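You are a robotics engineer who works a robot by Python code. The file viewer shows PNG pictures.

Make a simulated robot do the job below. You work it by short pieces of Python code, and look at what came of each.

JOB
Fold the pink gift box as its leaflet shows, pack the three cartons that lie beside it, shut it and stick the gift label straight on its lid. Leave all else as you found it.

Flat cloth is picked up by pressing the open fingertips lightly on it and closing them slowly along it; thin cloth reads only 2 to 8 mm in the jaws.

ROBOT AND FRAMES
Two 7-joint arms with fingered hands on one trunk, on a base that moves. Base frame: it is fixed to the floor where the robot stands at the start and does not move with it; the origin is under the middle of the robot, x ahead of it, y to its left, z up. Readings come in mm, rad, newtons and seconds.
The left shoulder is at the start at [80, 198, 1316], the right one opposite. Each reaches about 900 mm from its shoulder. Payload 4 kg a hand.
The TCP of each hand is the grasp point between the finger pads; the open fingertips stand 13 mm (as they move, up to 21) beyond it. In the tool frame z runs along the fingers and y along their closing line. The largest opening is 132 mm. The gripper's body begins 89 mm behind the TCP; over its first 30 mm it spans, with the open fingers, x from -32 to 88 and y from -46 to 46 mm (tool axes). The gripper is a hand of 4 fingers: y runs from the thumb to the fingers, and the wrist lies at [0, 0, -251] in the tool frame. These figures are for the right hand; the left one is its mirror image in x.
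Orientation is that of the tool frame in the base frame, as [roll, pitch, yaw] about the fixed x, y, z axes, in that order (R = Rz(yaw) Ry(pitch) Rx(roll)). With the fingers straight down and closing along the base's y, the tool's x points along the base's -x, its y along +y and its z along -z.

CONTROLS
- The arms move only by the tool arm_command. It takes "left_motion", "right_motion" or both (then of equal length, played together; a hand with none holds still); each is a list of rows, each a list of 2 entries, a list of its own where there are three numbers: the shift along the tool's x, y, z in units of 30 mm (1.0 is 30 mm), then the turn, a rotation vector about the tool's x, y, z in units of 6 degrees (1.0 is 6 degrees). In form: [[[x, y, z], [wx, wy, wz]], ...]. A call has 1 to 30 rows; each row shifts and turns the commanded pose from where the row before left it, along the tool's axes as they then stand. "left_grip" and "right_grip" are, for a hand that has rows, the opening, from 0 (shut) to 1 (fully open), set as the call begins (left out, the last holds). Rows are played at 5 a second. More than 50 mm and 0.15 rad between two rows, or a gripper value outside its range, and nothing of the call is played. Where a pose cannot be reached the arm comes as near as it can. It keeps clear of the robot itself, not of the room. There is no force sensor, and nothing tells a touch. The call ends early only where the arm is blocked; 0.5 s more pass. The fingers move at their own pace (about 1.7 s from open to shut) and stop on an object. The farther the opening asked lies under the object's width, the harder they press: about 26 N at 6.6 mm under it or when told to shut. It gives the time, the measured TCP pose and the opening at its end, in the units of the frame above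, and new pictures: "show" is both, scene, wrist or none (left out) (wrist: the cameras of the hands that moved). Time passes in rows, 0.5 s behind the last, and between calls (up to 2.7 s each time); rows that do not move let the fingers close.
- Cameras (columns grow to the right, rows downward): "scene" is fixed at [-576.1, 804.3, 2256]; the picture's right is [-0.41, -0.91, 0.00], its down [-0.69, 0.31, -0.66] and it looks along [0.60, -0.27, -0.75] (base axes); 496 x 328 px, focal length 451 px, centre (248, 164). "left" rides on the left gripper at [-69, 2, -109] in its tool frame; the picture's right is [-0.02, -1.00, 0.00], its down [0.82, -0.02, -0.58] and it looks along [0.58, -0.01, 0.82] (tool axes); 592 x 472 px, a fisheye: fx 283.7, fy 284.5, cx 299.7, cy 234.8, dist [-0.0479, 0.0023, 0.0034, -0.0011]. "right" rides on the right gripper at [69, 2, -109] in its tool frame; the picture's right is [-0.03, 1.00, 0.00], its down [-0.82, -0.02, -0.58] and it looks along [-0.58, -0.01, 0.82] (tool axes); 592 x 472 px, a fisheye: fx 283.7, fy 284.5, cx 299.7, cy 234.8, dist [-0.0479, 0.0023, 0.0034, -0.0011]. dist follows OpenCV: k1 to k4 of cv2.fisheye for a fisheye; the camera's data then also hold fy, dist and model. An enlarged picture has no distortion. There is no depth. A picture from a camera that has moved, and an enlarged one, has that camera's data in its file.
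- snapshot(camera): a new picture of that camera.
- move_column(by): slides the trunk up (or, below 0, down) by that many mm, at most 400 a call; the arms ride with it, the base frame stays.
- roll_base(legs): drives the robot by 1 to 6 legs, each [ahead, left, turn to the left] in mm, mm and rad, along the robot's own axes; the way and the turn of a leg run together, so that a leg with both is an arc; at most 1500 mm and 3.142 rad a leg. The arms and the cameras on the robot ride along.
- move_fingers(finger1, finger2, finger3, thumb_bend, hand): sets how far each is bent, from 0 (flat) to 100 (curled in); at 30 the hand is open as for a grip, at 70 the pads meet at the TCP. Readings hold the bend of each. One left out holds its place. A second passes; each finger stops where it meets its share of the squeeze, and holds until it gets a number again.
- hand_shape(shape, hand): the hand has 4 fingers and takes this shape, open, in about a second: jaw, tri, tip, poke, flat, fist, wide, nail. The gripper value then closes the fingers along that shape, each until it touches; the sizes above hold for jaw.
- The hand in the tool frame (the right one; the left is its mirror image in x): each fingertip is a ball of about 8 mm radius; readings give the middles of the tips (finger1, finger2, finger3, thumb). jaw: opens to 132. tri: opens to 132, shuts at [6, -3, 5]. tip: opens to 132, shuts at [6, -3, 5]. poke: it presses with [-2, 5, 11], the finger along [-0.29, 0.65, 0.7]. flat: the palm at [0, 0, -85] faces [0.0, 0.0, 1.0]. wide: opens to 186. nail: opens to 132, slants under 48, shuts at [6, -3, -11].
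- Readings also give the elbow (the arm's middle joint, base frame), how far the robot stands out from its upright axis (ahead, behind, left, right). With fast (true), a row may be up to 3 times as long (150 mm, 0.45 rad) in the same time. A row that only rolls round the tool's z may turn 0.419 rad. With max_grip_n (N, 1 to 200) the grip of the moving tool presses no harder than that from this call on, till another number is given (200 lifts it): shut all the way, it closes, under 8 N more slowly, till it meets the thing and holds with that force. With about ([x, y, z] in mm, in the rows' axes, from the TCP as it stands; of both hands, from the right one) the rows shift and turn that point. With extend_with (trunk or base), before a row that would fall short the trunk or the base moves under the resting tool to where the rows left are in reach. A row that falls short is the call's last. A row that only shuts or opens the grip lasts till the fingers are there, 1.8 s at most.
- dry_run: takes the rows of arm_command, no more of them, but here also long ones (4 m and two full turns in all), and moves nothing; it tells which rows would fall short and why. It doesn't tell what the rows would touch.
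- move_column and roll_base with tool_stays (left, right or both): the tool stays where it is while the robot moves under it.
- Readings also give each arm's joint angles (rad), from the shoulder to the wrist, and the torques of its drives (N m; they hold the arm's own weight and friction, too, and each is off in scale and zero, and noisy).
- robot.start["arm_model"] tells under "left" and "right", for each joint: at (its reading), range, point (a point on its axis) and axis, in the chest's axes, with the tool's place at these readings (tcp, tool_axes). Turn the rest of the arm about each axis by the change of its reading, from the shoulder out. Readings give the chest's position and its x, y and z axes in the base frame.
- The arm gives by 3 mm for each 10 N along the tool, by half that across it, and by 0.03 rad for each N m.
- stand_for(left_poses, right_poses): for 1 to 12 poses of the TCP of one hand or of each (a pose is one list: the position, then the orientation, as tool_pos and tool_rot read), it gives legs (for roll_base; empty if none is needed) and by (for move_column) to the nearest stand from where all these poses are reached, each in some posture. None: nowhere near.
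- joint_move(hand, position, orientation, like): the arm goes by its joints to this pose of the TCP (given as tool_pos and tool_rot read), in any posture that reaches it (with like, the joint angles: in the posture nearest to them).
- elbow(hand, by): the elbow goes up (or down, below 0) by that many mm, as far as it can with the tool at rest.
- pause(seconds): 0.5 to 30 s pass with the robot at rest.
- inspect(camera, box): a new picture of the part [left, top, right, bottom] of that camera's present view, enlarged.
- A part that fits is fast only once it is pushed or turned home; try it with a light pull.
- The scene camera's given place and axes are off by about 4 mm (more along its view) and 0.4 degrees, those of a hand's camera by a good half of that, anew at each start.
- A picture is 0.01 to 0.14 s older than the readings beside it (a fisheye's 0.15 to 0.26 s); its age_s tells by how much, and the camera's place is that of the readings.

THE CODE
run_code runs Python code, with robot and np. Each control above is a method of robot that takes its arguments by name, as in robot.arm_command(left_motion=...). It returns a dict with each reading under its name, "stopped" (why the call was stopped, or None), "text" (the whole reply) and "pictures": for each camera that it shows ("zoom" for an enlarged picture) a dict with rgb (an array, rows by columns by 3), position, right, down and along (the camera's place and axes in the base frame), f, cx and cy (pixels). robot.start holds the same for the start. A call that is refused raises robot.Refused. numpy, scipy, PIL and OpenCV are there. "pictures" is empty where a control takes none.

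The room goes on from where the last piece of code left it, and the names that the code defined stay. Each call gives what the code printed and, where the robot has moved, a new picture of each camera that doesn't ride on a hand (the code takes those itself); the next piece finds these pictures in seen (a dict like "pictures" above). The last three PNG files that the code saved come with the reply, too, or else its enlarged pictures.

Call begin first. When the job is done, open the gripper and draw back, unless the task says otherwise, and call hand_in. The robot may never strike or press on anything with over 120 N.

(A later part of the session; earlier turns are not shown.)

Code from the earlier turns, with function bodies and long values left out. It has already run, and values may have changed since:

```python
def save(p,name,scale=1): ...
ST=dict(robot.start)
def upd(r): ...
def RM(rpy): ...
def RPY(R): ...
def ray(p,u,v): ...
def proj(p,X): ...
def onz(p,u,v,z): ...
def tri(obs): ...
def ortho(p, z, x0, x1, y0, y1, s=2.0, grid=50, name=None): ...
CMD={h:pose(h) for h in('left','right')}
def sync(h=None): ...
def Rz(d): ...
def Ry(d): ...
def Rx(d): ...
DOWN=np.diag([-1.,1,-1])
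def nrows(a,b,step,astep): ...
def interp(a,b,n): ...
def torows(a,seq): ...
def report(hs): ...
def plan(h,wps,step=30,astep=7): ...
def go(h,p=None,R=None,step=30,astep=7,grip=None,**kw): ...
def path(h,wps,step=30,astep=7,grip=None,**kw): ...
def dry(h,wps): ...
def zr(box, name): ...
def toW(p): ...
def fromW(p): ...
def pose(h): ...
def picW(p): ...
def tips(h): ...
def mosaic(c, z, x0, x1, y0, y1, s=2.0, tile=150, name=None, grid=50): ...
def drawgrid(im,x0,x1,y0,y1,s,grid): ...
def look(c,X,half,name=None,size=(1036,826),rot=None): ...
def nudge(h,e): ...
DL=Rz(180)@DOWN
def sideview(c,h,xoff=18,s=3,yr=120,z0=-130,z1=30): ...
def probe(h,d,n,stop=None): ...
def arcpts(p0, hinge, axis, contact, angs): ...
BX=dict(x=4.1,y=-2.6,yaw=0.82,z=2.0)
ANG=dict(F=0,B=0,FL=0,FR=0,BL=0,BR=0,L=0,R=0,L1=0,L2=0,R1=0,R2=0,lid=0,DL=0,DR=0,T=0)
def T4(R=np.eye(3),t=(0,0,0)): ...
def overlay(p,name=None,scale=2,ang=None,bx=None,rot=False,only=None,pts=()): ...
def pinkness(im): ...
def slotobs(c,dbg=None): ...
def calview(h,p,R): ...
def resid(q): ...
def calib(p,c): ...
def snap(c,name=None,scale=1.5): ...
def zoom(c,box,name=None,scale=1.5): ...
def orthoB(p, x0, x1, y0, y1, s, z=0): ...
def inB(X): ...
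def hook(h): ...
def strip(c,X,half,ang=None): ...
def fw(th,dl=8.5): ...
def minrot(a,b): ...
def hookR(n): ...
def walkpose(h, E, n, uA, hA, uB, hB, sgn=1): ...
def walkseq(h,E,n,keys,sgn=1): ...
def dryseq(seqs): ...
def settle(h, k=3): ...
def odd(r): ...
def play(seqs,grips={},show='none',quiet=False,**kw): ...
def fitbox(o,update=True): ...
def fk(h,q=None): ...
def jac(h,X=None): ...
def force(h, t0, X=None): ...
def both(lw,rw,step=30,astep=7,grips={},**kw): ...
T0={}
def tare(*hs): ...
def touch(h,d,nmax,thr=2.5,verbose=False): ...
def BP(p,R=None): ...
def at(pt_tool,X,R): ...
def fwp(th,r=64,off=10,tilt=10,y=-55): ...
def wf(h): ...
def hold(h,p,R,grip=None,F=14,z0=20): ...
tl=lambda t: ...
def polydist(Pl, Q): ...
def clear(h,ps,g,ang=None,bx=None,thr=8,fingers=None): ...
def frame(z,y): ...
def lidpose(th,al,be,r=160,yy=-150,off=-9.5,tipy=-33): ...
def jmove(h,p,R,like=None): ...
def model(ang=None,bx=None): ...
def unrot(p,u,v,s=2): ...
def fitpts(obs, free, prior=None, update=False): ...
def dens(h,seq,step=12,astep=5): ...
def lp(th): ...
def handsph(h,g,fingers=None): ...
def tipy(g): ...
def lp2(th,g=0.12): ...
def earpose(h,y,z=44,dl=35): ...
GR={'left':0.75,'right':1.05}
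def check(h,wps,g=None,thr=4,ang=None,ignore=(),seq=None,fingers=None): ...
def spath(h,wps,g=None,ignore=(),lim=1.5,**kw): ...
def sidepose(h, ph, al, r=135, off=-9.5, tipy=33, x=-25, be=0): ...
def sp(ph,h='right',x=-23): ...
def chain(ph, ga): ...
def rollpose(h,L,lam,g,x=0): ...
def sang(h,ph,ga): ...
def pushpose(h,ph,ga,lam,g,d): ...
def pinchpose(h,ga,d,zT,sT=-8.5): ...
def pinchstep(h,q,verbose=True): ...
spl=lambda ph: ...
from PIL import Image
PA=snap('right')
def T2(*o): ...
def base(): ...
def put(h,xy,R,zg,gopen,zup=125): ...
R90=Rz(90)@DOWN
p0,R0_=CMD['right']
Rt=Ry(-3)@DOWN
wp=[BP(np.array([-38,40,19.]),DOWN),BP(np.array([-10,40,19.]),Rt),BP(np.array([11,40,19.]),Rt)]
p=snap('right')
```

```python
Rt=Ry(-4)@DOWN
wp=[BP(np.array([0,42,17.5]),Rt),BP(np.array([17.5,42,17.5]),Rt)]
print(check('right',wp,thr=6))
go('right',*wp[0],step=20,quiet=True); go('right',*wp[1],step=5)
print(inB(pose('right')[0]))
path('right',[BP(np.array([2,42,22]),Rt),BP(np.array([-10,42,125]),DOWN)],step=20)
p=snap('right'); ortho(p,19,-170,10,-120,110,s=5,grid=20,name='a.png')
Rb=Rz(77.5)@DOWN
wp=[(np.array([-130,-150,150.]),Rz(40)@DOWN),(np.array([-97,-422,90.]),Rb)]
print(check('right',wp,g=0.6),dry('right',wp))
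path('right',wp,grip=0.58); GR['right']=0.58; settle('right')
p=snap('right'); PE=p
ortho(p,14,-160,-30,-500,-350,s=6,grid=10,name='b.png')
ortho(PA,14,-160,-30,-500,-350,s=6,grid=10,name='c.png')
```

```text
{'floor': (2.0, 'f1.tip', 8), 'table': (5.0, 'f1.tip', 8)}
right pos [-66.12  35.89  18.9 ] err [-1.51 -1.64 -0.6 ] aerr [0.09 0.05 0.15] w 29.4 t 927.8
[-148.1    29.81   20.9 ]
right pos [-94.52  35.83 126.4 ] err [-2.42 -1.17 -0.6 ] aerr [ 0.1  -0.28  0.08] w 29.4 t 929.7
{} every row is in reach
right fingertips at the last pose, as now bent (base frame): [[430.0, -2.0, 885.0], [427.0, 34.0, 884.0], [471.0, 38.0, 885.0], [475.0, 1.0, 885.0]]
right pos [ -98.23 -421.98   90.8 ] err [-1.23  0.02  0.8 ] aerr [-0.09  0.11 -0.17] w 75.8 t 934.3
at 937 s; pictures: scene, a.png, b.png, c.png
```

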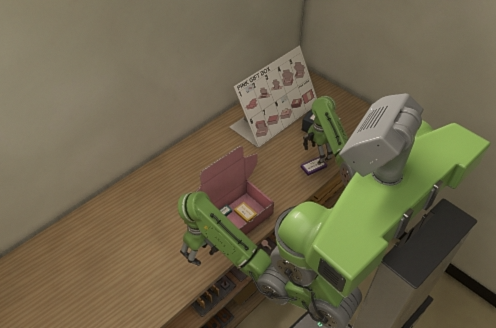

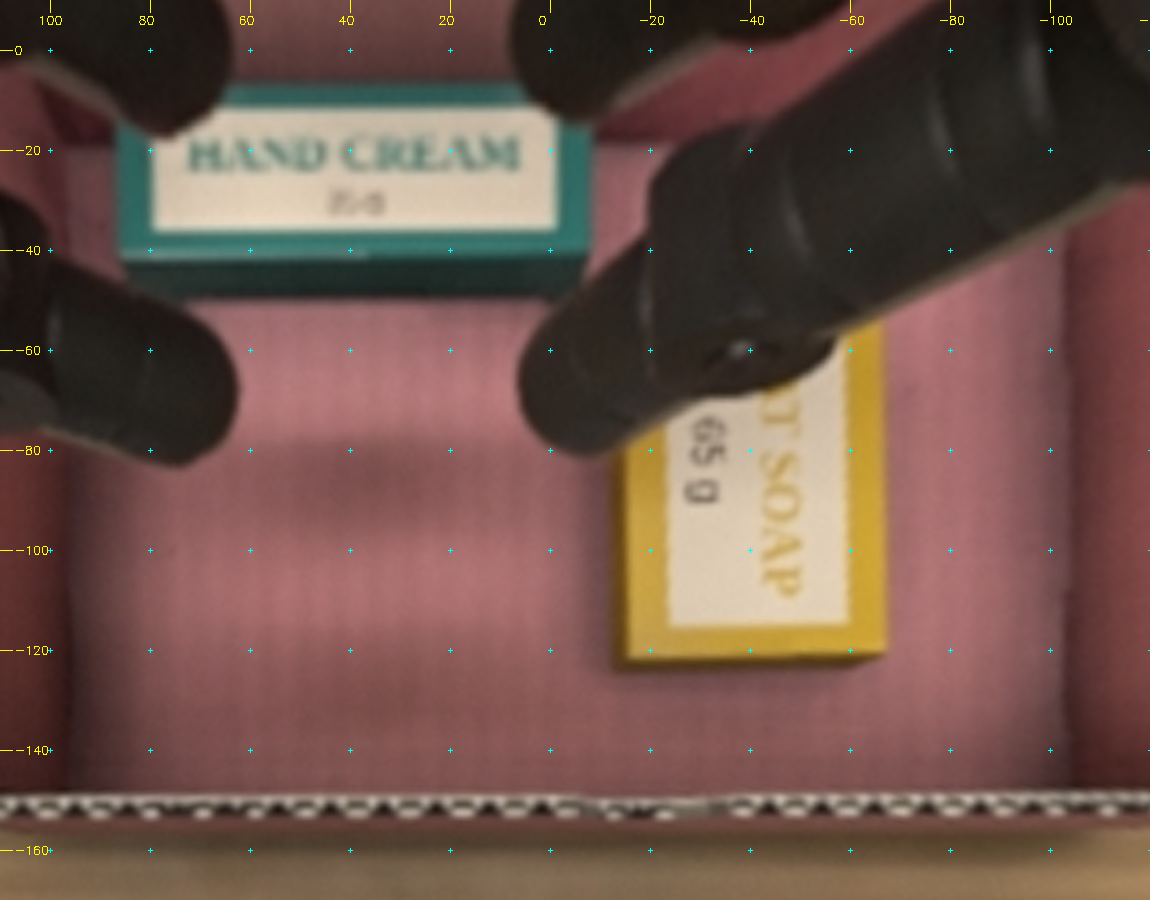

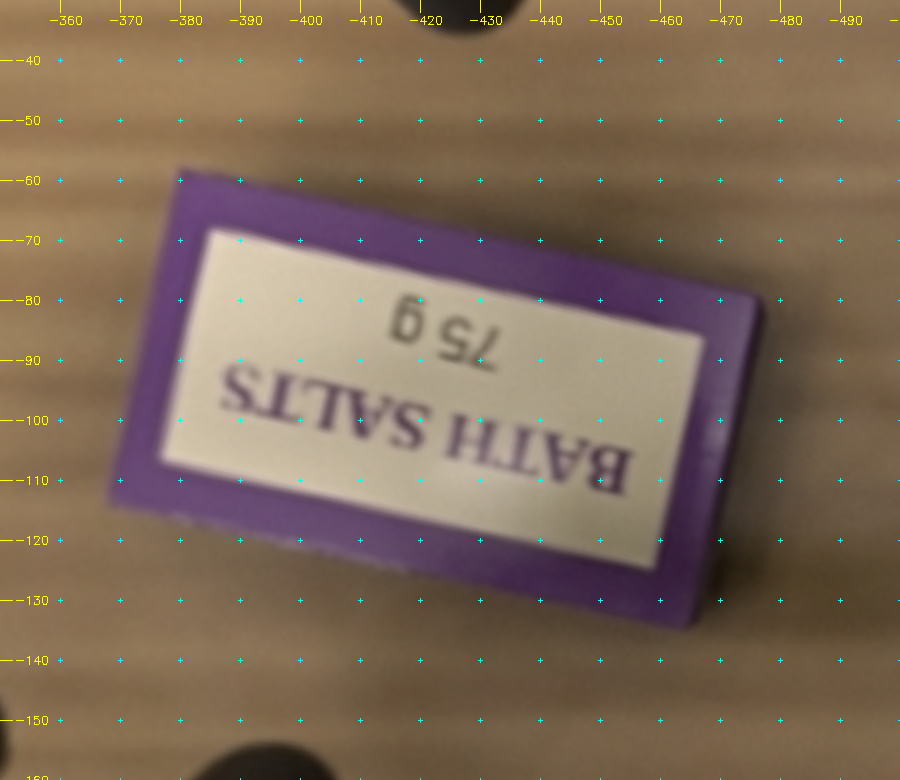

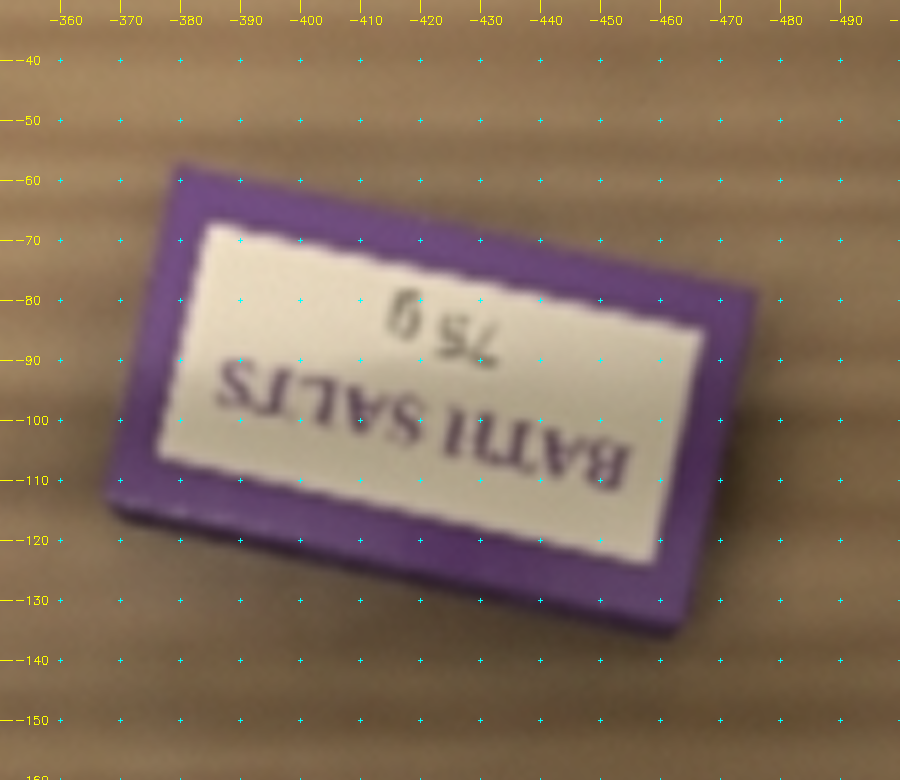

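```python
Rb=Rz(77.6)@DOWN
go('right',np.array([-96.5,-422,27.]),Rb,step=15); settle('right')
go('right',np.array([-96.5,-422,15.5]),Rb,step=5)
p0,R0_=CMD['right']
play({'right':[(p0,R0_)]*7},grips={'right':0.25},max_grip_n=13); GR['right']=0.41
go('right',p0+[0,0,30],R0_,step=8)
p=snap('right'); Image.fromarray(p['rgb']).rotate(180).resize((1184,944)).save('a.png')
R94=Ry(3.5)@R90; print(R94[:,2])
for x in (-3,-5,-7):
    for g in (0.41,0.49):
        print(x,g,clear('right',BP(np.array([x,43,18.]),R94),g,thr=12))
```

```text
right pos [ -96.53 -422.93   26.2 ] err [-0.03 -0.93 -0.8 ] aerr [ 0.11 -0.29  0.13] w 75.8 t 938.2
right pos [ -94.5  -422.09   16.8 ] err [ 2.   -0.09  1.3 ] aerr [-0.2   0.14 -0.33] w 75.8 t 941.3
right pos [ -94.31 -421.84   16.4 ] err [2.19 0.16 0.9 ] aerr [-0.2   0.14 -0.33] w 52.1 t 943.4
right pos [ -95.37 -422.87   46.7 ] err [ 1.13 -0.87  1.2 ] aerr [-0.23  0.02 -0.33] w 52.1 t 944.7
[-0.06  0.   -1.  ]
-3 0.41 {'floor': (1.6, 'f3.tip'), 'F': (7.0, 'f1.prox'), 'B': (9.4, 'f3.prox'), 'T': (4.3, 'wrist'), 'table': (4.6, 'f3.tip')}
-3 0.49 {'floor': (1.3, 'f3.tip'), 'F': (4.5, 'f1.prox'), 'B': (6.8, 'f3.prox'), 'lid': (10.1, 'f3.prox'), 'T': (4.3, 'wrist'), 'table': (4.3, 'f3.tip')}
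-5 0.41 {'floor': (1.6, 'f3.tip'), 'F': (5.0, 'f1.prox'), 'B': (11.4, 'f3.prox'), 'T': (6.3, 'wrist'), 'table': (4.6, 'f3.tip')}
-5 0.49 {'floor': (1.3, 'f3.tip'), 'F': (2.5, 'f1.prox'), 'B': (8.8, 'f3.prox'), 'lid': (11.8, 'f3.prox'), 'T': (6.3, 'wrist'), 'table': (4.3, 'f3.tip')}
-7 0.41 {'floor': (1.6, 'f3.tip'), 'F': (3.0, 'f1.prox'), 'T': (8.3, 'wrist'), 'table': (4.6, 'f3.tip')}
-7 0.49 {'floor': (1.3, 'f3.tip'), 'F': (0.5, 'f1.prox'), 'B': (10.8, 'f3.prox'), 'T': (8.3, 'wrist'), 'table': (4.3, 'f3.tip')}
at 945 s; pictures: scene, a.png
```

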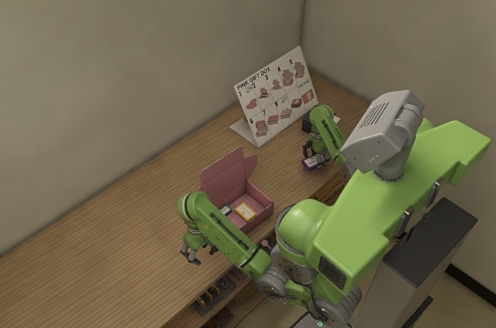

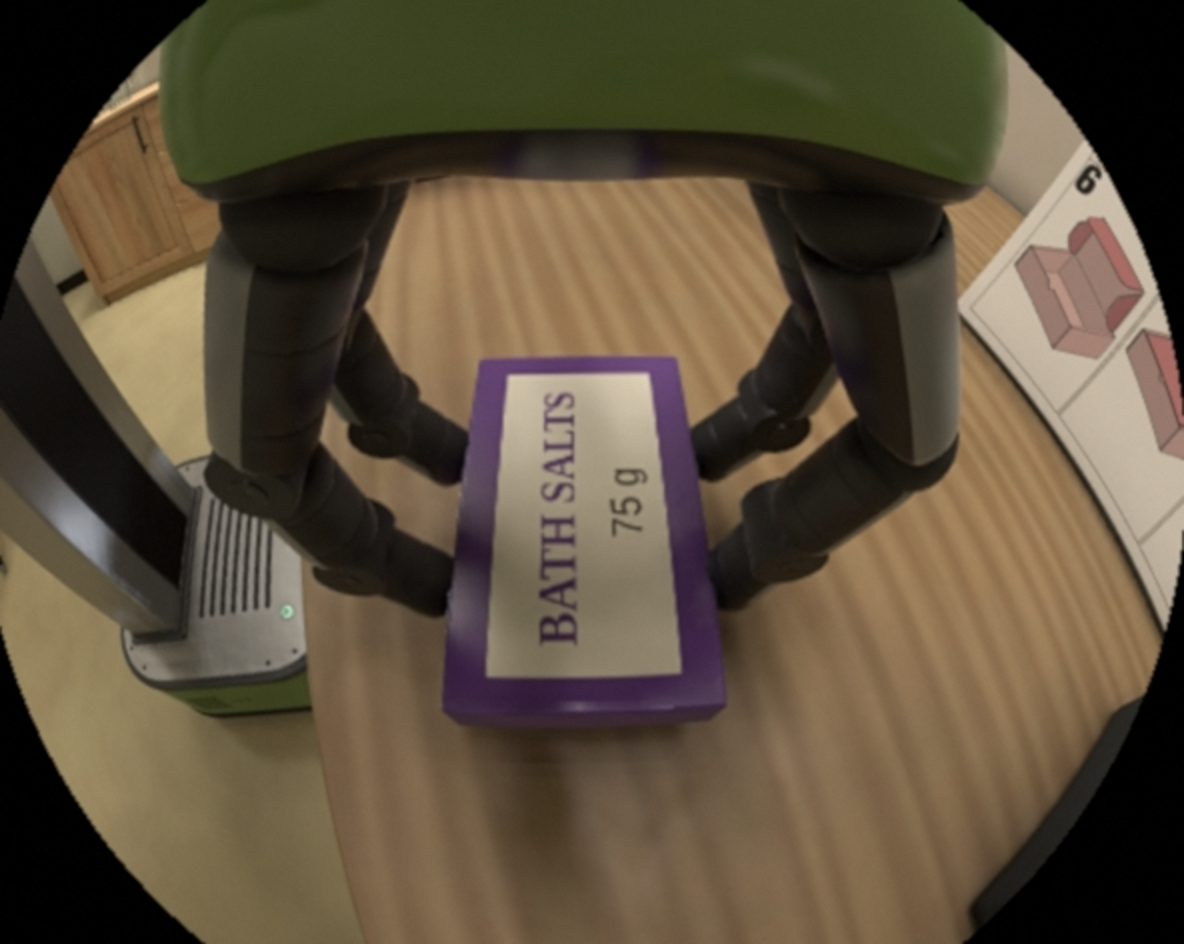

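```python
R94=Ry(2.5)@R90
wp=[(np.array([-96,-420,130.]),R0_),(np.array([-130,-150,150.]),R90),BP(np.array([-5,45,125.]),R90)]
print(check('right',wp),dry('right',wp))
path('right',wp); settle('right')
go('right',*BP(np.array([-5,45,85.]),R94),step=15,quiet=True); settle('right')
go('right',*BP(np.array([-5,45,40.]),R94),step=12,quiet=True); settle('right')
p=snap('right'); overlay(p,'a.png',rot=True)
```

```text
{} every row is in reach
right fingertips at the last pose, as now bent (base frame): [[299.0, 436.0, 923.0], [288.0, 470.0, 923.0], [353.0, 491.0, 923.0], [364.0, 456.0, 923.0]]
right pos [-87.11  38.76 126.7 ] err [ 0.05 -1.34 -0.3 ] aerr [-0.23  0.26 -0.19] w 52.0 t 949.7
at 958 s; pictures: scene, a.png
```

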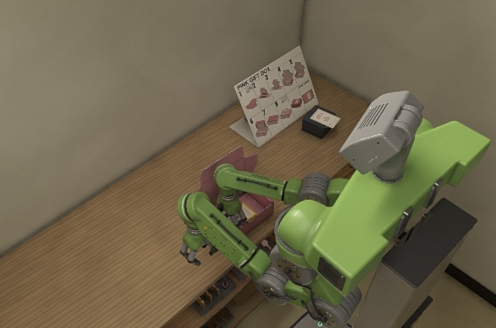

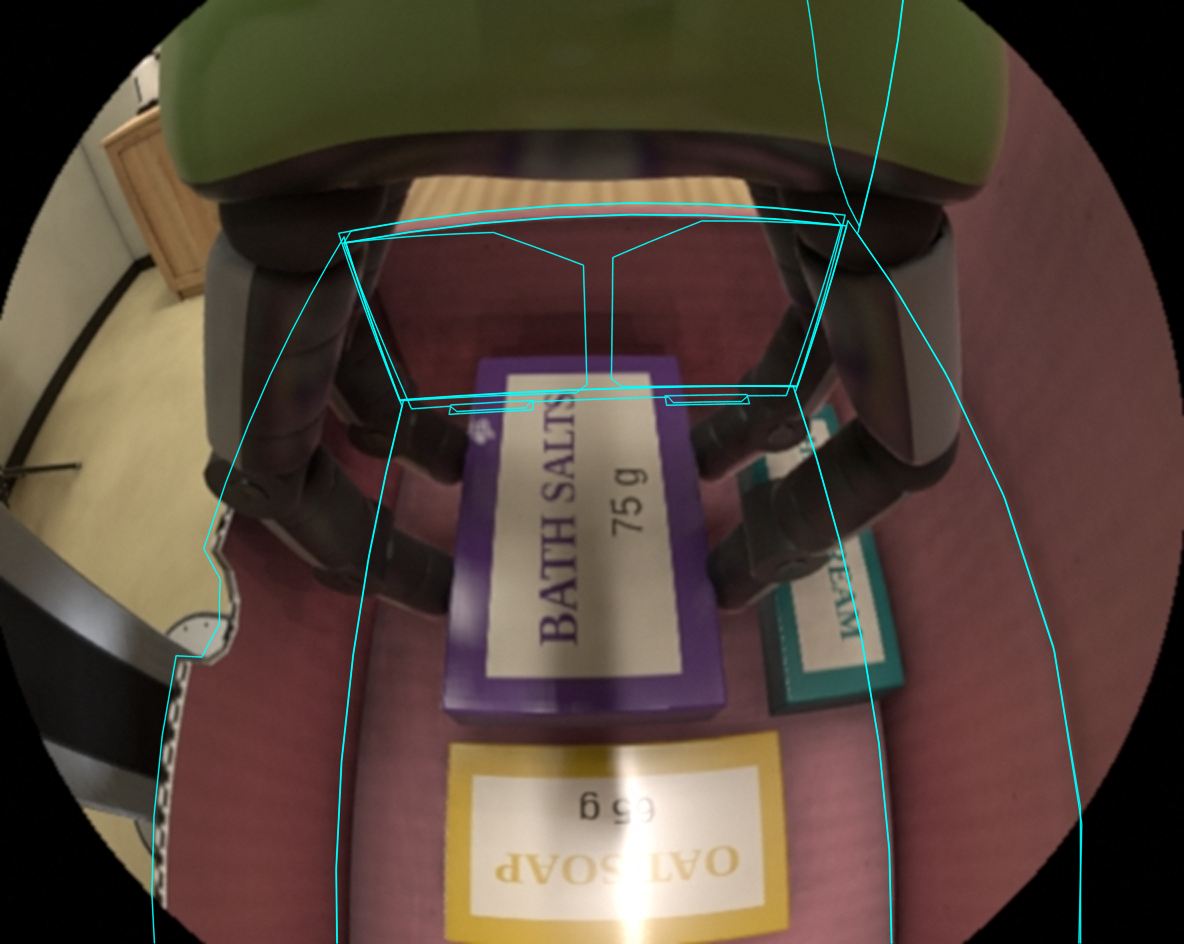

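```python
tare('right')
go('right',*BP(np.array([-6,45,24.]),R94),step=6)
print(force('right',T0['right']))
go('right',*BP(np.array([-6,33,23.]),R94),step=4)
print(force('right',T0['right']))
touch('right',np.array([0,0,-1.]),8,thr=2.0,verbose=True)
p=snap('right'); overlay(p,'a.png',rot=True)
```

```text
right pos [-87.18  40.24  27.5 ] err [0.99 0.17 1.5 ] aerr [ 0.17 -0.11 -0.08] w 52.0 t 958.9
[ 1.34  0.35 -1.67]
right pos [-85.98  29.61  26.3 ] err [1.95 1.53 1.3 ] aerr [ 0.29 -0.11 -0.08] w 52.0 t 960.0
[0.06 0.34 0.17]
[-87.93  28.08  24.  ] [ 1.34  1.61 -0.  ] [ 1.76 -0.1  -1.45]
[-87.93  28.08  23.  ] [1.43 1.9  1.3 ] [-0.29 -0.22  1.08]
[-87.93  28.08  22.  ] [1.46 2.   2.1 ] [-0.75 -0.42  1.91]
[-87.93  28.08  21.  ] [0.54 0.71 1.3 ] [-1.39 -0.11  1.91]
[-87.93  28.08  20.  ] [0.76 0.75 2.1 ] [-2.16 -0.26  4.28]
right touch cmd [-87.93  28.08  20.  ] pos [-87.17  28.83  22.1 ] f [-2.16 -0.26  4.28]
at 963 s; pictures: scene, a.png
```

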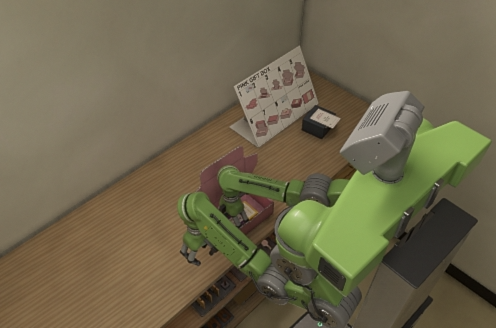

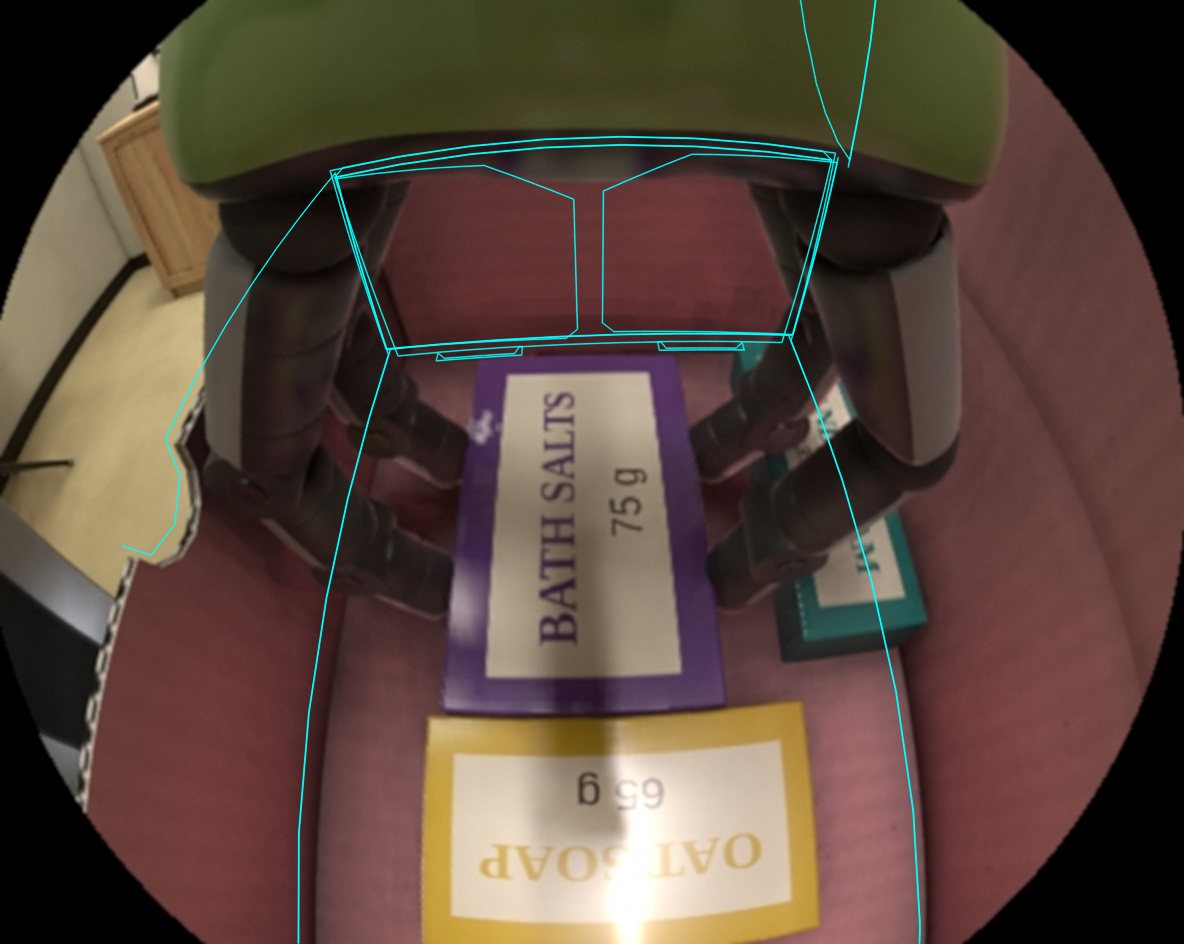

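```python
p0,R0_=CMD['right']
play({'right':[(p0+[0,0,2.5],R0_)]*4},grips={'right':0.47}); GR['right']=0.47
path('right',[(p0+[1,0,15],R0_),(p0+[3,0,60],R0_),BP(np.array([-5,33,125.]),R90)],step=12)
go('right',*BP(np.array([-30,0,135.]),DOWN),grip=1.0); GR['right']=1.0; settle('right')
p=snap('right'); PF=p; overlay(p,'a.png',rot=True)
ortho(p,18,-170,10,-130,120,s=4.5,grid=20,name='b.png')
```

```text
right pos [-87.17  28.83  22.4 ] err [ 0.76  0.75 -0.1 ] aerr [ 0.4  -0.17 -0.19] w 59.8 t 963.9
right pos [-86.64  29.19 127.5 ] err [0.29 1.09 0.5 ] aerr [ 0.12 -0.09 -0.13] w 62.3 t 966.4
right pos [-112.44   -4.88  140.2 ] err [-1.14  0.49  3.2 ] aerr [-0.09  0.06 -0.26] w 131.4 t 969.4
at 972 s; pictures: scene, a.png, b.png
```

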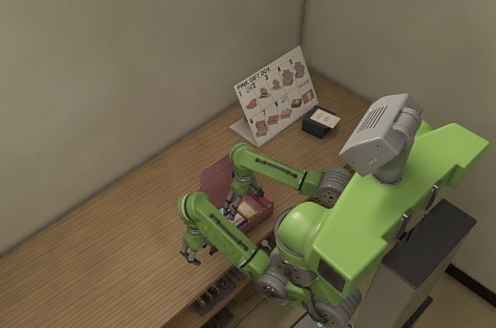

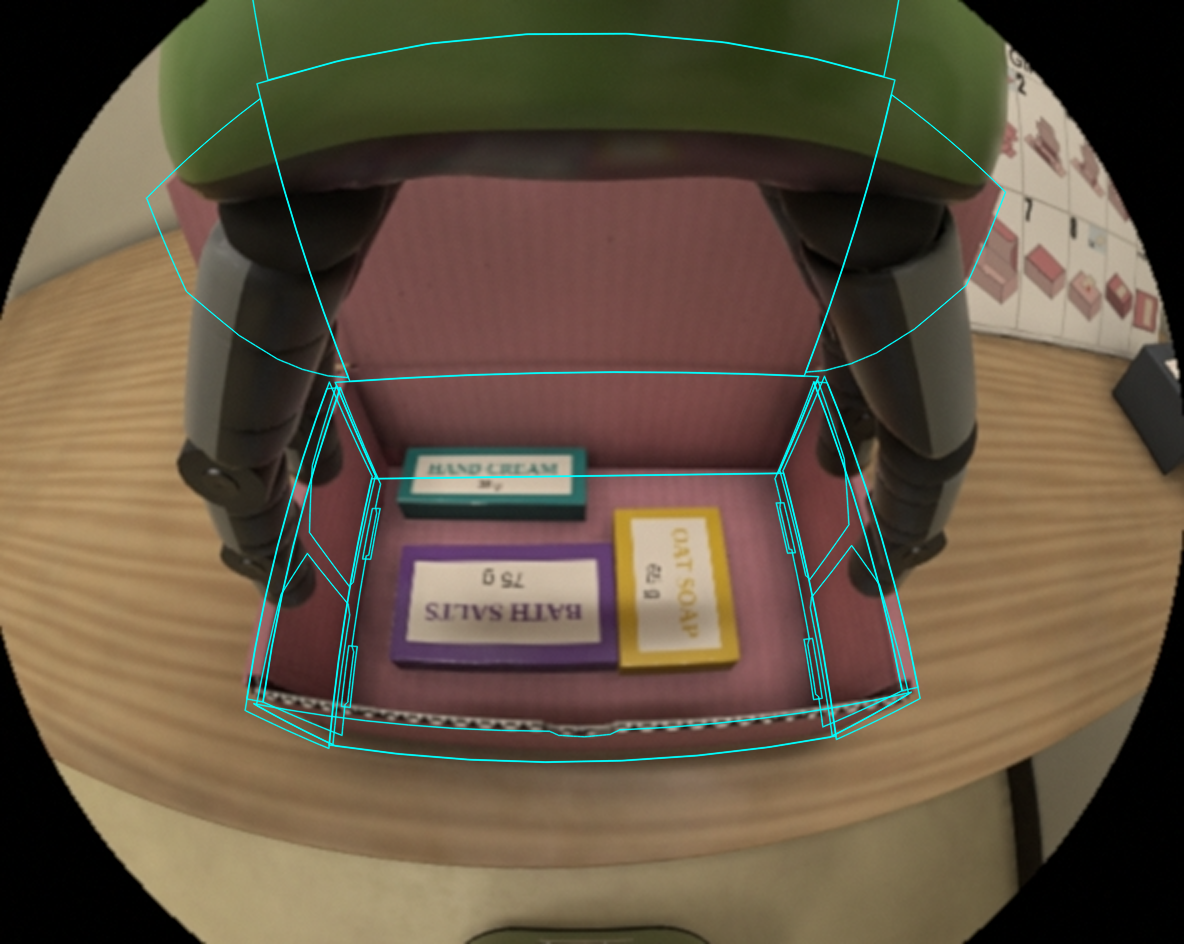

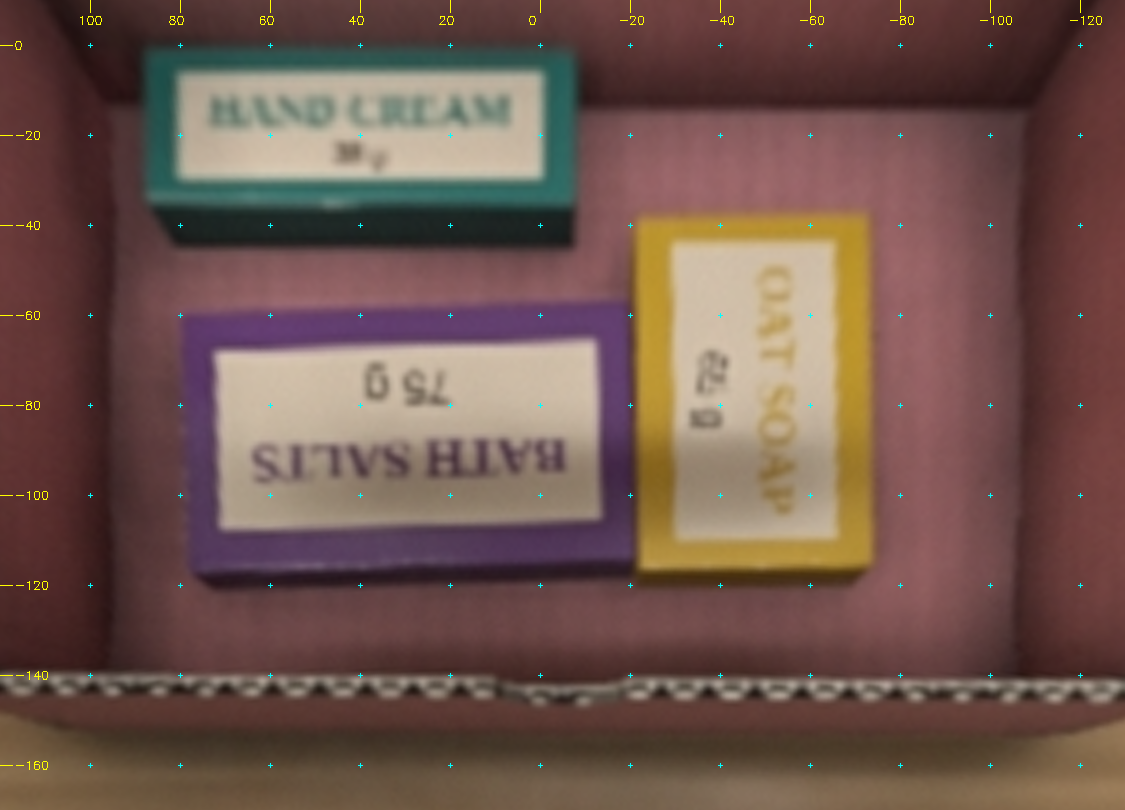

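```python
M=model(bx=dict(x=0,y=0,yaw=0,z=2,pitch=0,roll=0),ang={**ANG,'lid':0,'B':90,'F':90,'DR':0})
print(type(M))
for k in ['floor','F','B','lid','DL','DR','T','L','L1','L2']:
    v=M[k]
    print(k,[np.round(np.array(a),2).tolist() if not isinstance(a,str) else a for a in v] if not isinstance(v,dict) else {a:np.round(b,2).tolist() for a,b in v.items()})
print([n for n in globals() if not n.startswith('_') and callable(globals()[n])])
ortho(PF,75,-180,20,-140,130,s=4.5,grid=20,name='a.png')
```

```text
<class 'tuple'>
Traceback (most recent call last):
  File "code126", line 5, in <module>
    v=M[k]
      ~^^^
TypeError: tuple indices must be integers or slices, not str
at 972 s; pictures: none, as the robot has not moved
```

```python
print(len(M),[type(m) for m in M])
for m in M:
    if isinstance(m,dict):
        for k in ['floor','F','B','lid','DL','DR','T','L','L1','L2']:
            if k in m:
                v=m[k]
                try: print(k,np.round(v,2).tolist())
                except Exception as e: print(k,[np.round(np.array(a),2).tolist() for a in v])
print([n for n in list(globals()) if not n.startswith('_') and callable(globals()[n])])
ortho(PF,75,-180,20,-140,130,s=4.5,grid=20,name='a.png')
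```

```text
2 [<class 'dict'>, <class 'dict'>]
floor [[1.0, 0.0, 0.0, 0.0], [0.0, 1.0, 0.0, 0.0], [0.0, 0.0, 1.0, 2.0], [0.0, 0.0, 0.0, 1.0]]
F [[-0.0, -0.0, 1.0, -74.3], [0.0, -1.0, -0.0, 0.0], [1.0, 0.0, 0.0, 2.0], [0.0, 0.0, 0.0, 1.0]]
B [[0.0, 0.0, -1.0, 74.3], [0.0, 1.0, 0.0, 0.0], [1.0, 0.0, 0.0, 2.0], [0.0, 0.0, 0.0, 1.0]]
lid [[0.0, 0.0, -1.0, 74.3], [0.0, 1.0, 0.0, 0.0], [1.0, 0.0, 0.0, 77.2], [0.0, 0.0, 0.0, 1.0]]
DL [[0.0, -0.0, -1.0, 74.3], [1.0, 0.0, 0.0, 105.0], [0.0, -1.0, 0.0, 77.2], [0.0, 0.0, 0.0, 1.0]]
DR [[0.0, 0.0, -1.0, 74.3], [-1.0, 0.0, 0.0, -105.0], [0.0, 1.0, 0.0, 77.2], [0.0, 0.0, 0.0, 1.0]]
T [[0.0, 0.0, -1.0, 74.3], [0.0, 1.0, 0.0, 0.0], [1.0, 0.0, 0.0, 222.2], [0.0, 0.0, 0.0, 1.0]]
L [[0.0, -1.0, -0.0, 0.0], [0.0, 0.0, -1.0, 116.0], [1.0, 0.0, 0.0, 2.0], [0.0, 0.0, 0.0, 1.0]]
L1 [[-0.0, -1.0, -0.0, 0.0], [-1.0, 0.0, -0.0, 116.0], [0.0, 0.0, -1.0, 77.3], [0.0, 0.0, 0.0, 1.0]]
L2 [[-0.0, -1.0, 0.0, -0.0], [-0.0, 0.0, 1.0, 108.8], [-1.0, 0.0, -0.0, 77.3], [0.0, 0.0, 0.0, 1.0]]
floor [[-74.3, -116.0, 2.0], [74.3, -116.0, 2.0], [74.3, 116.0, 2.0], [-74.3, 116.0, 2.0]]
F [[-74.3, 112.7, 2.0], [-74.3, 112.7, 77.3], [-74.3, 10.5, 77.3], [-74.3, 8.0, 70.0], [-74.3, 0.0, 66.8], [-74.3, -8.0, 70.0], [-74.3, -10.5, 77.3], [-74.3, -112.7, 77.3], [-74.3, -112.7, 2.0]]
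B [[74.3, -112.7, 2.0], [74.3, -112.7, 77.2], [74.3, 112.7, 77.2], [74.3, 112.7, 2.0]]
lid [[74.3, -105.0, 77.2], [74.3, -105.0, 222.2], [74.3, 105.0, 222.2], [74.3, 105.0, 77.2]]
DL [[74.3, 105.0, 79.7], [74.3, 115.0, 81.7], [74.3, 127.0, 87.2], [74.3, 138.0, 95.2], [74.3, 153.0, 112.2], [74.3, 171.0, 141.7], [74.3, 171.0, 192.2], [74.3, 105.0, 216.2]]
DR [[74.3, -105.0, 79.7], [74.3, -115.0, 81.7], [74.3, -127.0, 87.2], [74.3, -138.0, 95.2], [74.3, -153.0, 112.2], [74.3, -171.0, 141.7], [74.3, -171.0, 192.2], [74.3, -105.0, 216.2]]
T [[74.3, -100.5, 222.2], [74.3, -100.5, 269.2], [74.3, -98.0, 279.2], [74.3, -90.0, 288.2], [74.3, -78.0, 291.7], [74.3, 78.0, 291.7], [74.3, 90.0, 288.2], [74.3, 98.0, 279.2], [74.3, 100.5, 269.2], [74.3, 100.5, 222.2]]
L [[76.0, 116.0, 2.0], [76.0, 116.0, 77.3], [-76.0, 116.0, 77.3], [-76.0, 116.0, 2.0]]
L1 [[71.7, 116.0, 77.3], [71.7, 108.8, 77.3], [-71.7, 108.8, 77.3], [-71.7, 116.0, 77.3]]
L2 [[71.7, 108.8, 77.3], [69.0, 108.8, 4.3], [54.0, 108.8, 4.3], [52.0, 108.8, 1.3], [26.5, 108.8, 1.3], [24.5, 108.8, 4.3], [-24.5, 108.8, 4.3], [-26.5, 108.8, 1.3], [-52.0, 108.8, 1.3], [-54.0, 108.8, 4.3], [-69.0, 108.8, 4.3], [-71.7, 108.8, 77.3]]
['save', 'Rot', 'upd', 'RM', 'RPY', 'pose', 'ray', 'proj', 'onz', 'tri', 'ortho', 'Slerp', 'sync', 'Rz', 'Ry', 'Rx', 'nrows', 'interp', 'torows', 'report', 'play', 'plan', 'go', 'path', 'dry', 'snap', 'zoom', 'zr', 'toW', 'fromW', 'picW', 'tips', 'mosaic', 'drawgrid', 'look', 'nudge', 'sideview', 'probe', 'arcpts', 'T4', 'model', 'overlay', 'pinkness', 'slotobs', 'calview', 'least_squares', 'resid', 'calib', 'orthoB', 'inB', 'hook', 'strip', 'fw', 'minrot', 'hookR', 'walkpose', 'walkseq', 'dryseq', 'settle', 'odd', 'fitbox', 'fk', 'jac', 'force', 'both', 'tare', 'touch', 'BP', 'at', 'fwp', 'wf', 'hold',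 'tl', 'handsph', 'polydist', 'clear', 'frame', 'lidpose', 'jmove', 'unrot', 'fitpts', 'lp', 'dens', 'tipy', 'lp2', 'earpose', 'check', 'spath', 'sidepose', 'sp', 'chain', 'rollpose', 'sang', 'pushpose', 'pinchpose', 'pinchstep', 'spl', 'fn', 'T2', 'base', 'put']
at 972 s; pictures: a.png
```

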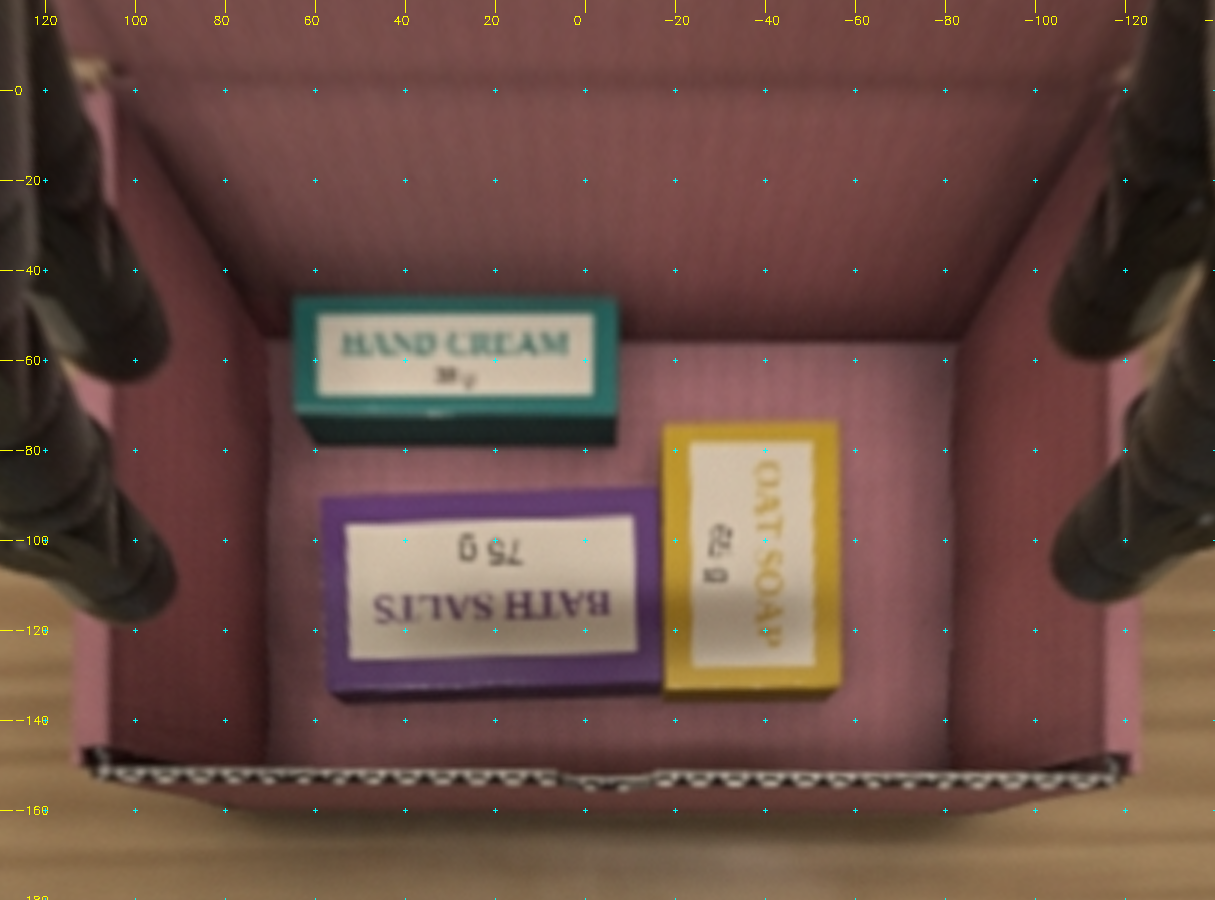

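```python
def oo(p,z,x,y):
    uv=proj(p,np.array([x,y,z],float)); return tuple(np.array(uv).ravel()[:2])
obs=[(PF,oo(PF,75,-151.8,5.8),'F',(75.3,-10.5)),(PF,oo(PF,75,-152.2,-16),'F',(75.3,10.5)),
     (PF,oo(PF,75,-146,105.8),'L1',(7.2,71.7)),(PF,oo(PF,75,-147.5,-115.5),'R1',(7.2,-71.7)),
     (PF,oo(PF,75,-55.5,70),'floor',(74.3,107.5)),(PF,oo(PF,75,-56.5,-82.5),'floor',(74.3,-107.5))]
try:
    print(fitpts(obs,['x','y','yaw','F'],update=True))
except Exception as e: print('err',e)
print(BX,ANG)
def PT(name,ang=None,**kw):
    a=dict(ANG if ang is None else ang); a.update(kw); return model(ang=a)[0][name]
def pw(T,x,y,z=0): return (T@np.array([x,y,z,1.]))[:3]
def dustpose(side,al,t=48,s=95,gap=0,tilt=45):
    # side -1 right flap by right hand, +1 left flap by left hand
    nm='DL' if side>0 else 'DR'
    T=PT(nm,**{nm:al}); n=T[:3,2]
    psi=-10+35*np.clip(al,0,110)/105
    R=Rz(BX['yaw'])@Rz(side*psi)@Rx(-side*tilt)@(DL if side>0 else DOWN)
    X=pw(T,t,-side*s,-(2+8+gap+8*abs(R[:,1]@n)))
    return (X-R@np.array([-side*18,0,5.]),R)
for al in (0,30,60,90,106):
    P=dustpose(-1,al); print(al,np.round(P[0]),np.round(P[1][:,2],2),clear('right',P,0,ang={**ANG,'DR':al},thr=10))
overlay(PF,'a.png',rot=True)
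```

```text
{'x': -76.1, 'y': -5.8, 'yaw': -0.5, 'F': 88.5} res [0.3 0.3 0.7 0.8 0.9 1.2]
{'x': -76.1, 'y': -5.8, 'yaw': -0.5, 'F': 88.5}
{'x': -76.1, 'y': -5.8, 'yaw': -0.5, 'z': 2, 'pitch': 0, 'roll': 0} {'F': 88.5, 'B': 89, 'FL': 90, 'FR': 90, 'BL': 90, 'BR': 90, 'L': 90, 'R': 90, 'L1': 90, 'L2': 90, 'R1': 90, 'R2': 90, 'lid': 1, 'DL': 0, 'DR': 1, 'T': 0}
0 [  27. -160.  176.] [-0.12  0.7  -0.71] {'DR': (-0.1, 'f1.mid')}
30 [   3. -163.  176.] [ 0.01  0.71 -0.71] {'DR': (-0.3, 'f1.mid')}
60 [ -19. -154.  176.] [ 0.13  0.7  -0.71] {'DR': (-0.5, 'f1.mid')}
90 [ -34. -136.  176.] [ 0.25  0.66 -0.71] {'DR': (-0.5, 'f1.mid')}
106 [ -37. -124.  176.] [ 0.31  0.64 -0.71] {'lid': (9.0, 'f2.mid'), 'DR': (-0.5, 'f1.mid')}
at 972 s; pictures: a.png
```

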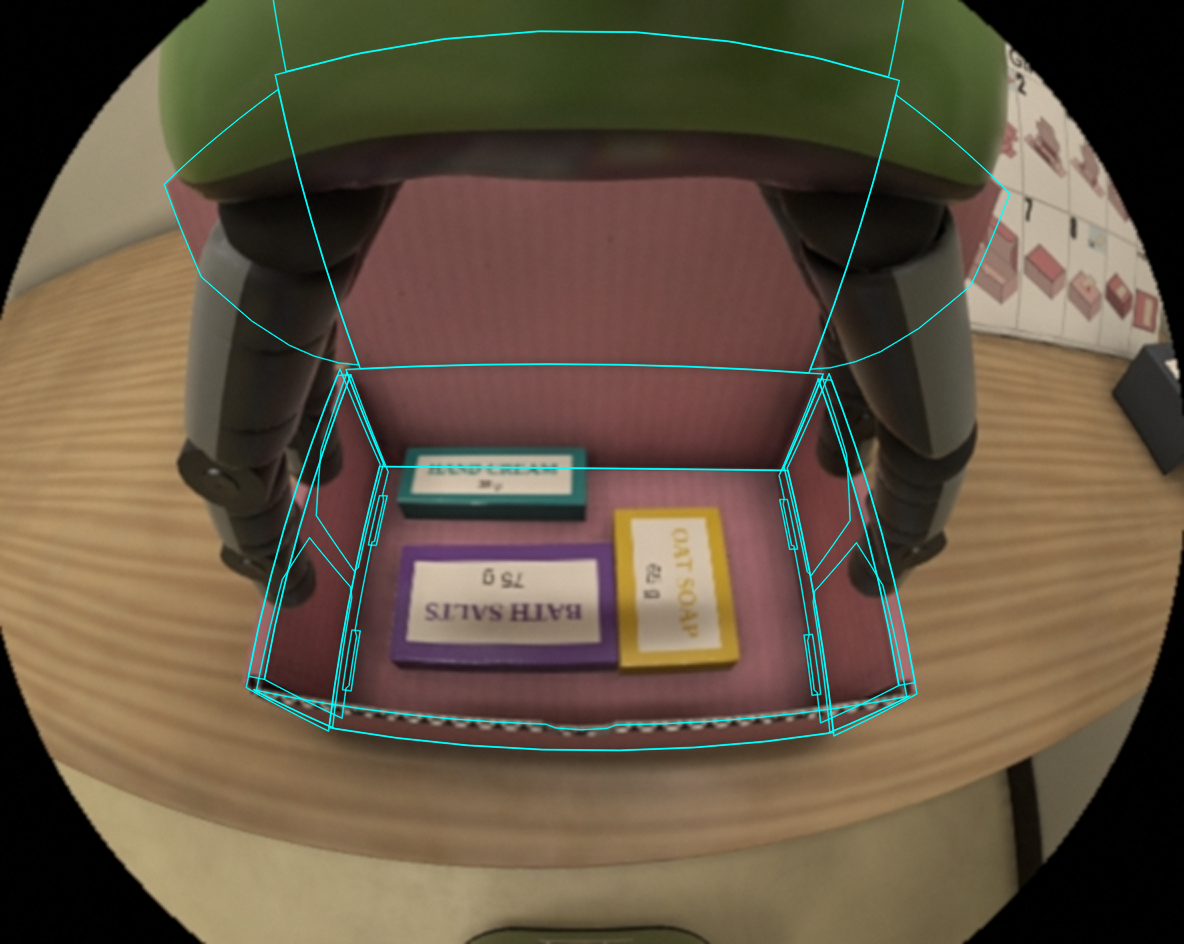

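```python
P0=dustpose(-1,0,gap=12)
wr=[(np.array([-130,-150,170.]),DOWN),(np.array([-110,-260,190.]),Rx(30)@DOWN),(P0[0]+[0,-70,15],P0[1]),P0]
print(check('right',wr,g=0.0,thr=10)); print(dry('right',wr+[dustpose(-1,a) for a in (0,30,60,90,106)]))
def clamp(h,y,s=135,dz=0):
    T=PT('lid'); R=Rz(BX['yaw'])@(Rz(-90)@DL if h=='left' else Rz(90)@DOWN)
    return (pw(T,s,y,-1)+[0,0,dz]-R@np.array([0,0,5.]),R)
C=clamp('left',-25)
wl=[(np.array([-130,150,300.]),Rz(-45)@DL),(np.array([-60,60,325.]),C[1]),clamp('left',-25,dz=110),C]
print(C, check('left',wl,g=0.25,thr=10)); print(dry('left',wl))
print(ST['chest position'],ST['trunk travel left (down, up)'])
Image.fromarray(seen['scene']['rgb']).save('a.png')
```

```text
{}
right hand would fall short: row 5 (row 5: the arm is stretched; short by 6.0 mm and 0.017 rad; another posture of the arm reaches the last pose; with extend_with the robot looks for a place from which the rows are in reach)
right fingertips at the last pose, as now bent (base frame): [[410.0, 379.0, 1024.0], [445.0, 374.0, 1024.0], [430.0, 270.0, 919.0], [393.0, 276.0, 919.0]]
(array([  0.29, -31.47, 217.19]), array([[-0.01, -1.  ,  0.  ],
       [-1.  ,  0.01,  0.  ],
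       [ 0.  ,  0.  , -1.  ]])) {}
left hand would fall short: row 1, 2, 3, 4, 5, 6 (row 1: joint 3, 6 at its end (1 is at the shoulder); short by 73.0 mm and 0.349 rad; the last pose is in reach with the trunk moved by -100.0 mm; with extend_with the robot looks for a place from which the rows are in reach)
left fingertips at the last pose, as now bent (base frame): [[400.0, 432.0, 1012.0], [410.0, 397.0, 1012.0], [460.0, 412.0, 1012.0], [449.0, 448.0, 1012.0]]
[-162.1, 258.1, 1336.1] [-752.0, 88.0]
at 972 s; pictures: scene, a.png
```

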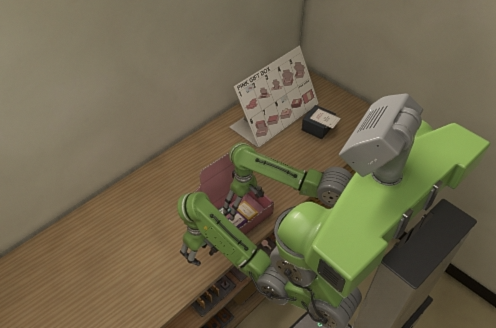

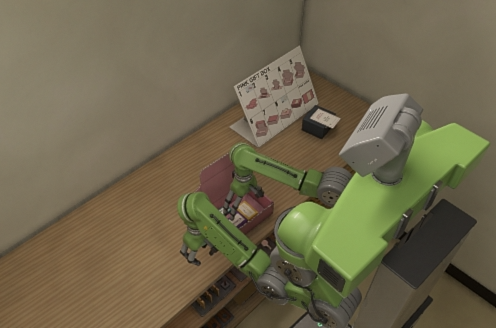

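```python
path('right',wr[:2],grip=0.0); GR['right']=0.0
r=upd(robot.move_column(by=70)); sync()
r=upd(robot.roll_base(legs=[[45,0,0]])); print(r['stopped'],base()); sync(); report(['left','right'])
wr=[(P0[0]+[-20,-90,25],P0[1]),(P0[0]+[0,-70,15],P0[1]),P0]
print(check('right',wr,g=0.0,thr=10)); print(dry('right',wr+[dustpose(-1,a) for a in (0,30,60,90,106)]))
wl=[(np.array([-80,280,235.]),Rz(-45)@DL),clamp('left',270,dz=6),clamp('left',-25,dz=6),C]
print(check('left',wl,g=0.3,thr=10)); print(dry('left',wl))
```

```text
right pos [-112.12 -260.44  189.6 ] err [-2.12 -0.44 -0.4 ] aerr [-0.   -0.23 -0.02] w 56.6 t 974.8
stopped in leg 1: the robot was blocked (arm near the robot's body); the commanded pose is now the measured one (array([-569.2,  -14.4]), np.float64(0.23))
left pos [-157.87  259.17  270.2 ] err [0. 0. 0.] aerr [0. 0. 0.] w 37.3 t 978.8
right pos [ -66.78 -259.48  259.  ] err [0. 0. 0.] aerr [0. 0. 0.] w 0.0 t 978.8
{}
every row is in reach
right fingertips at the last pose, as now bent (base frame): [[404.0, 330.0, 976.0], [440.0, 326.0, 976.0], [439.0, 318.0, 969.0], [402.0, 323.0, 968.0]]
{}
every row is in reach
left fingertips at the last pose, as now bent (base frame): [[399.0, 431.0, 1012.0], [409.0, 396.0, 1012.0], [459.0, 411.0, 1012.0], [448.0, 447.0, 1012.0]]
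at 979 s; pictures: scene
```

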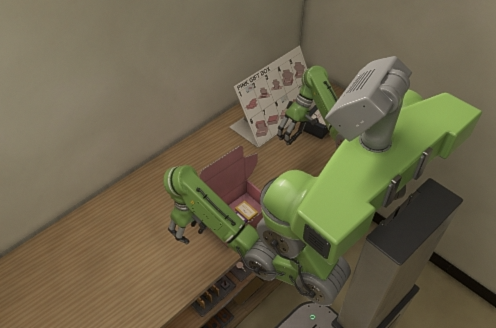

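```python
print(ST['text'][:1500])
path('left',wl[:2],grip=0.3); GR['left']=0.3; settle('left')
go('left',*clamp('left',215,dz=6))
p=snap('left'); PG=p; overlay(p,'a.png',rot=True)
```

```text
time_s: 978.8
left_tool_pos: [191.2, 651.5, 1070.2]
left_tool_rot: [-3.137, -0.004, 0.309]
left_width: 37.3
left_shape: jaw
left_bend: [59.0, 59.0, 59.0, 59.0]
left_fingertips: [[-18.1, 25.9, 5.1], [17.8, 25.9, 5.2], [17.4, -26.2, 5.2], [-19.1, -26.1, 5.8]]
left_joint angles: [0.209, -0.7, 1.682, 1.084, 1.288, -2.857, -0.489]
left_joint torques: [-1.28, 3.65, 15.13, 7.79, -0.05, -0.03, -0.06]
left_elbow: [-57.5, 507.5, 1209.4]
right_tool_pos: [432.4, 183.4, 1059.0]
right_tool_rot: [2.618, 0.004, -2.84]
right_width: 0.0
right_shape: jaw
right_bend: [72.0, 71.0, 71.0, 71.0]
right_fingertips: [[17.9, 4.5, 5.1], [-18.4, 5.4, 5.6], [-17.7, -5.4, 4.9], [18.4, -6.9, 5.6]]
right_joint angles: [0.405, -0.133, 1.546, 0.386, 1.571, -2.578, -0.759]
right_joint torques: [0.09, 7.53, 11.12, 5.72, 0.66, 0.19, 0.0]
right_elbow: [162.9, 90.9, 1242.6]
trunk travel left (down, up): [-810.0, 30.0]
robot x, y, heading: [-120.2, 268.0, 0.306]
stands out: [561.0, 275.0, 334.0, 439.0]
chest position: [-116.9, 270.9, 1399.0]
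chest axes: [[0.9531, 0.3027, -0.0021], [-0.3027, 0.9531, 0.0003], [0.0021, 0.0004, 1.0]]
stopped in leg 1: the robot was blocked (arm near the robot's body); the commanded pose is now the measured one
left pos [  3.2  263.15 222.2 ] err [ 0.33 -0.37 -0.99] aerr [-0.06  0.09 -0.02] w 39.8 t 982.3
left pos [  1.32 209.38 222.1 ] err [-1.06  0.86 -1.09] aerr [0.06 0.09 0.03] w 39.8 t 985.3
at 985 s; pictures: scene, a.png
```

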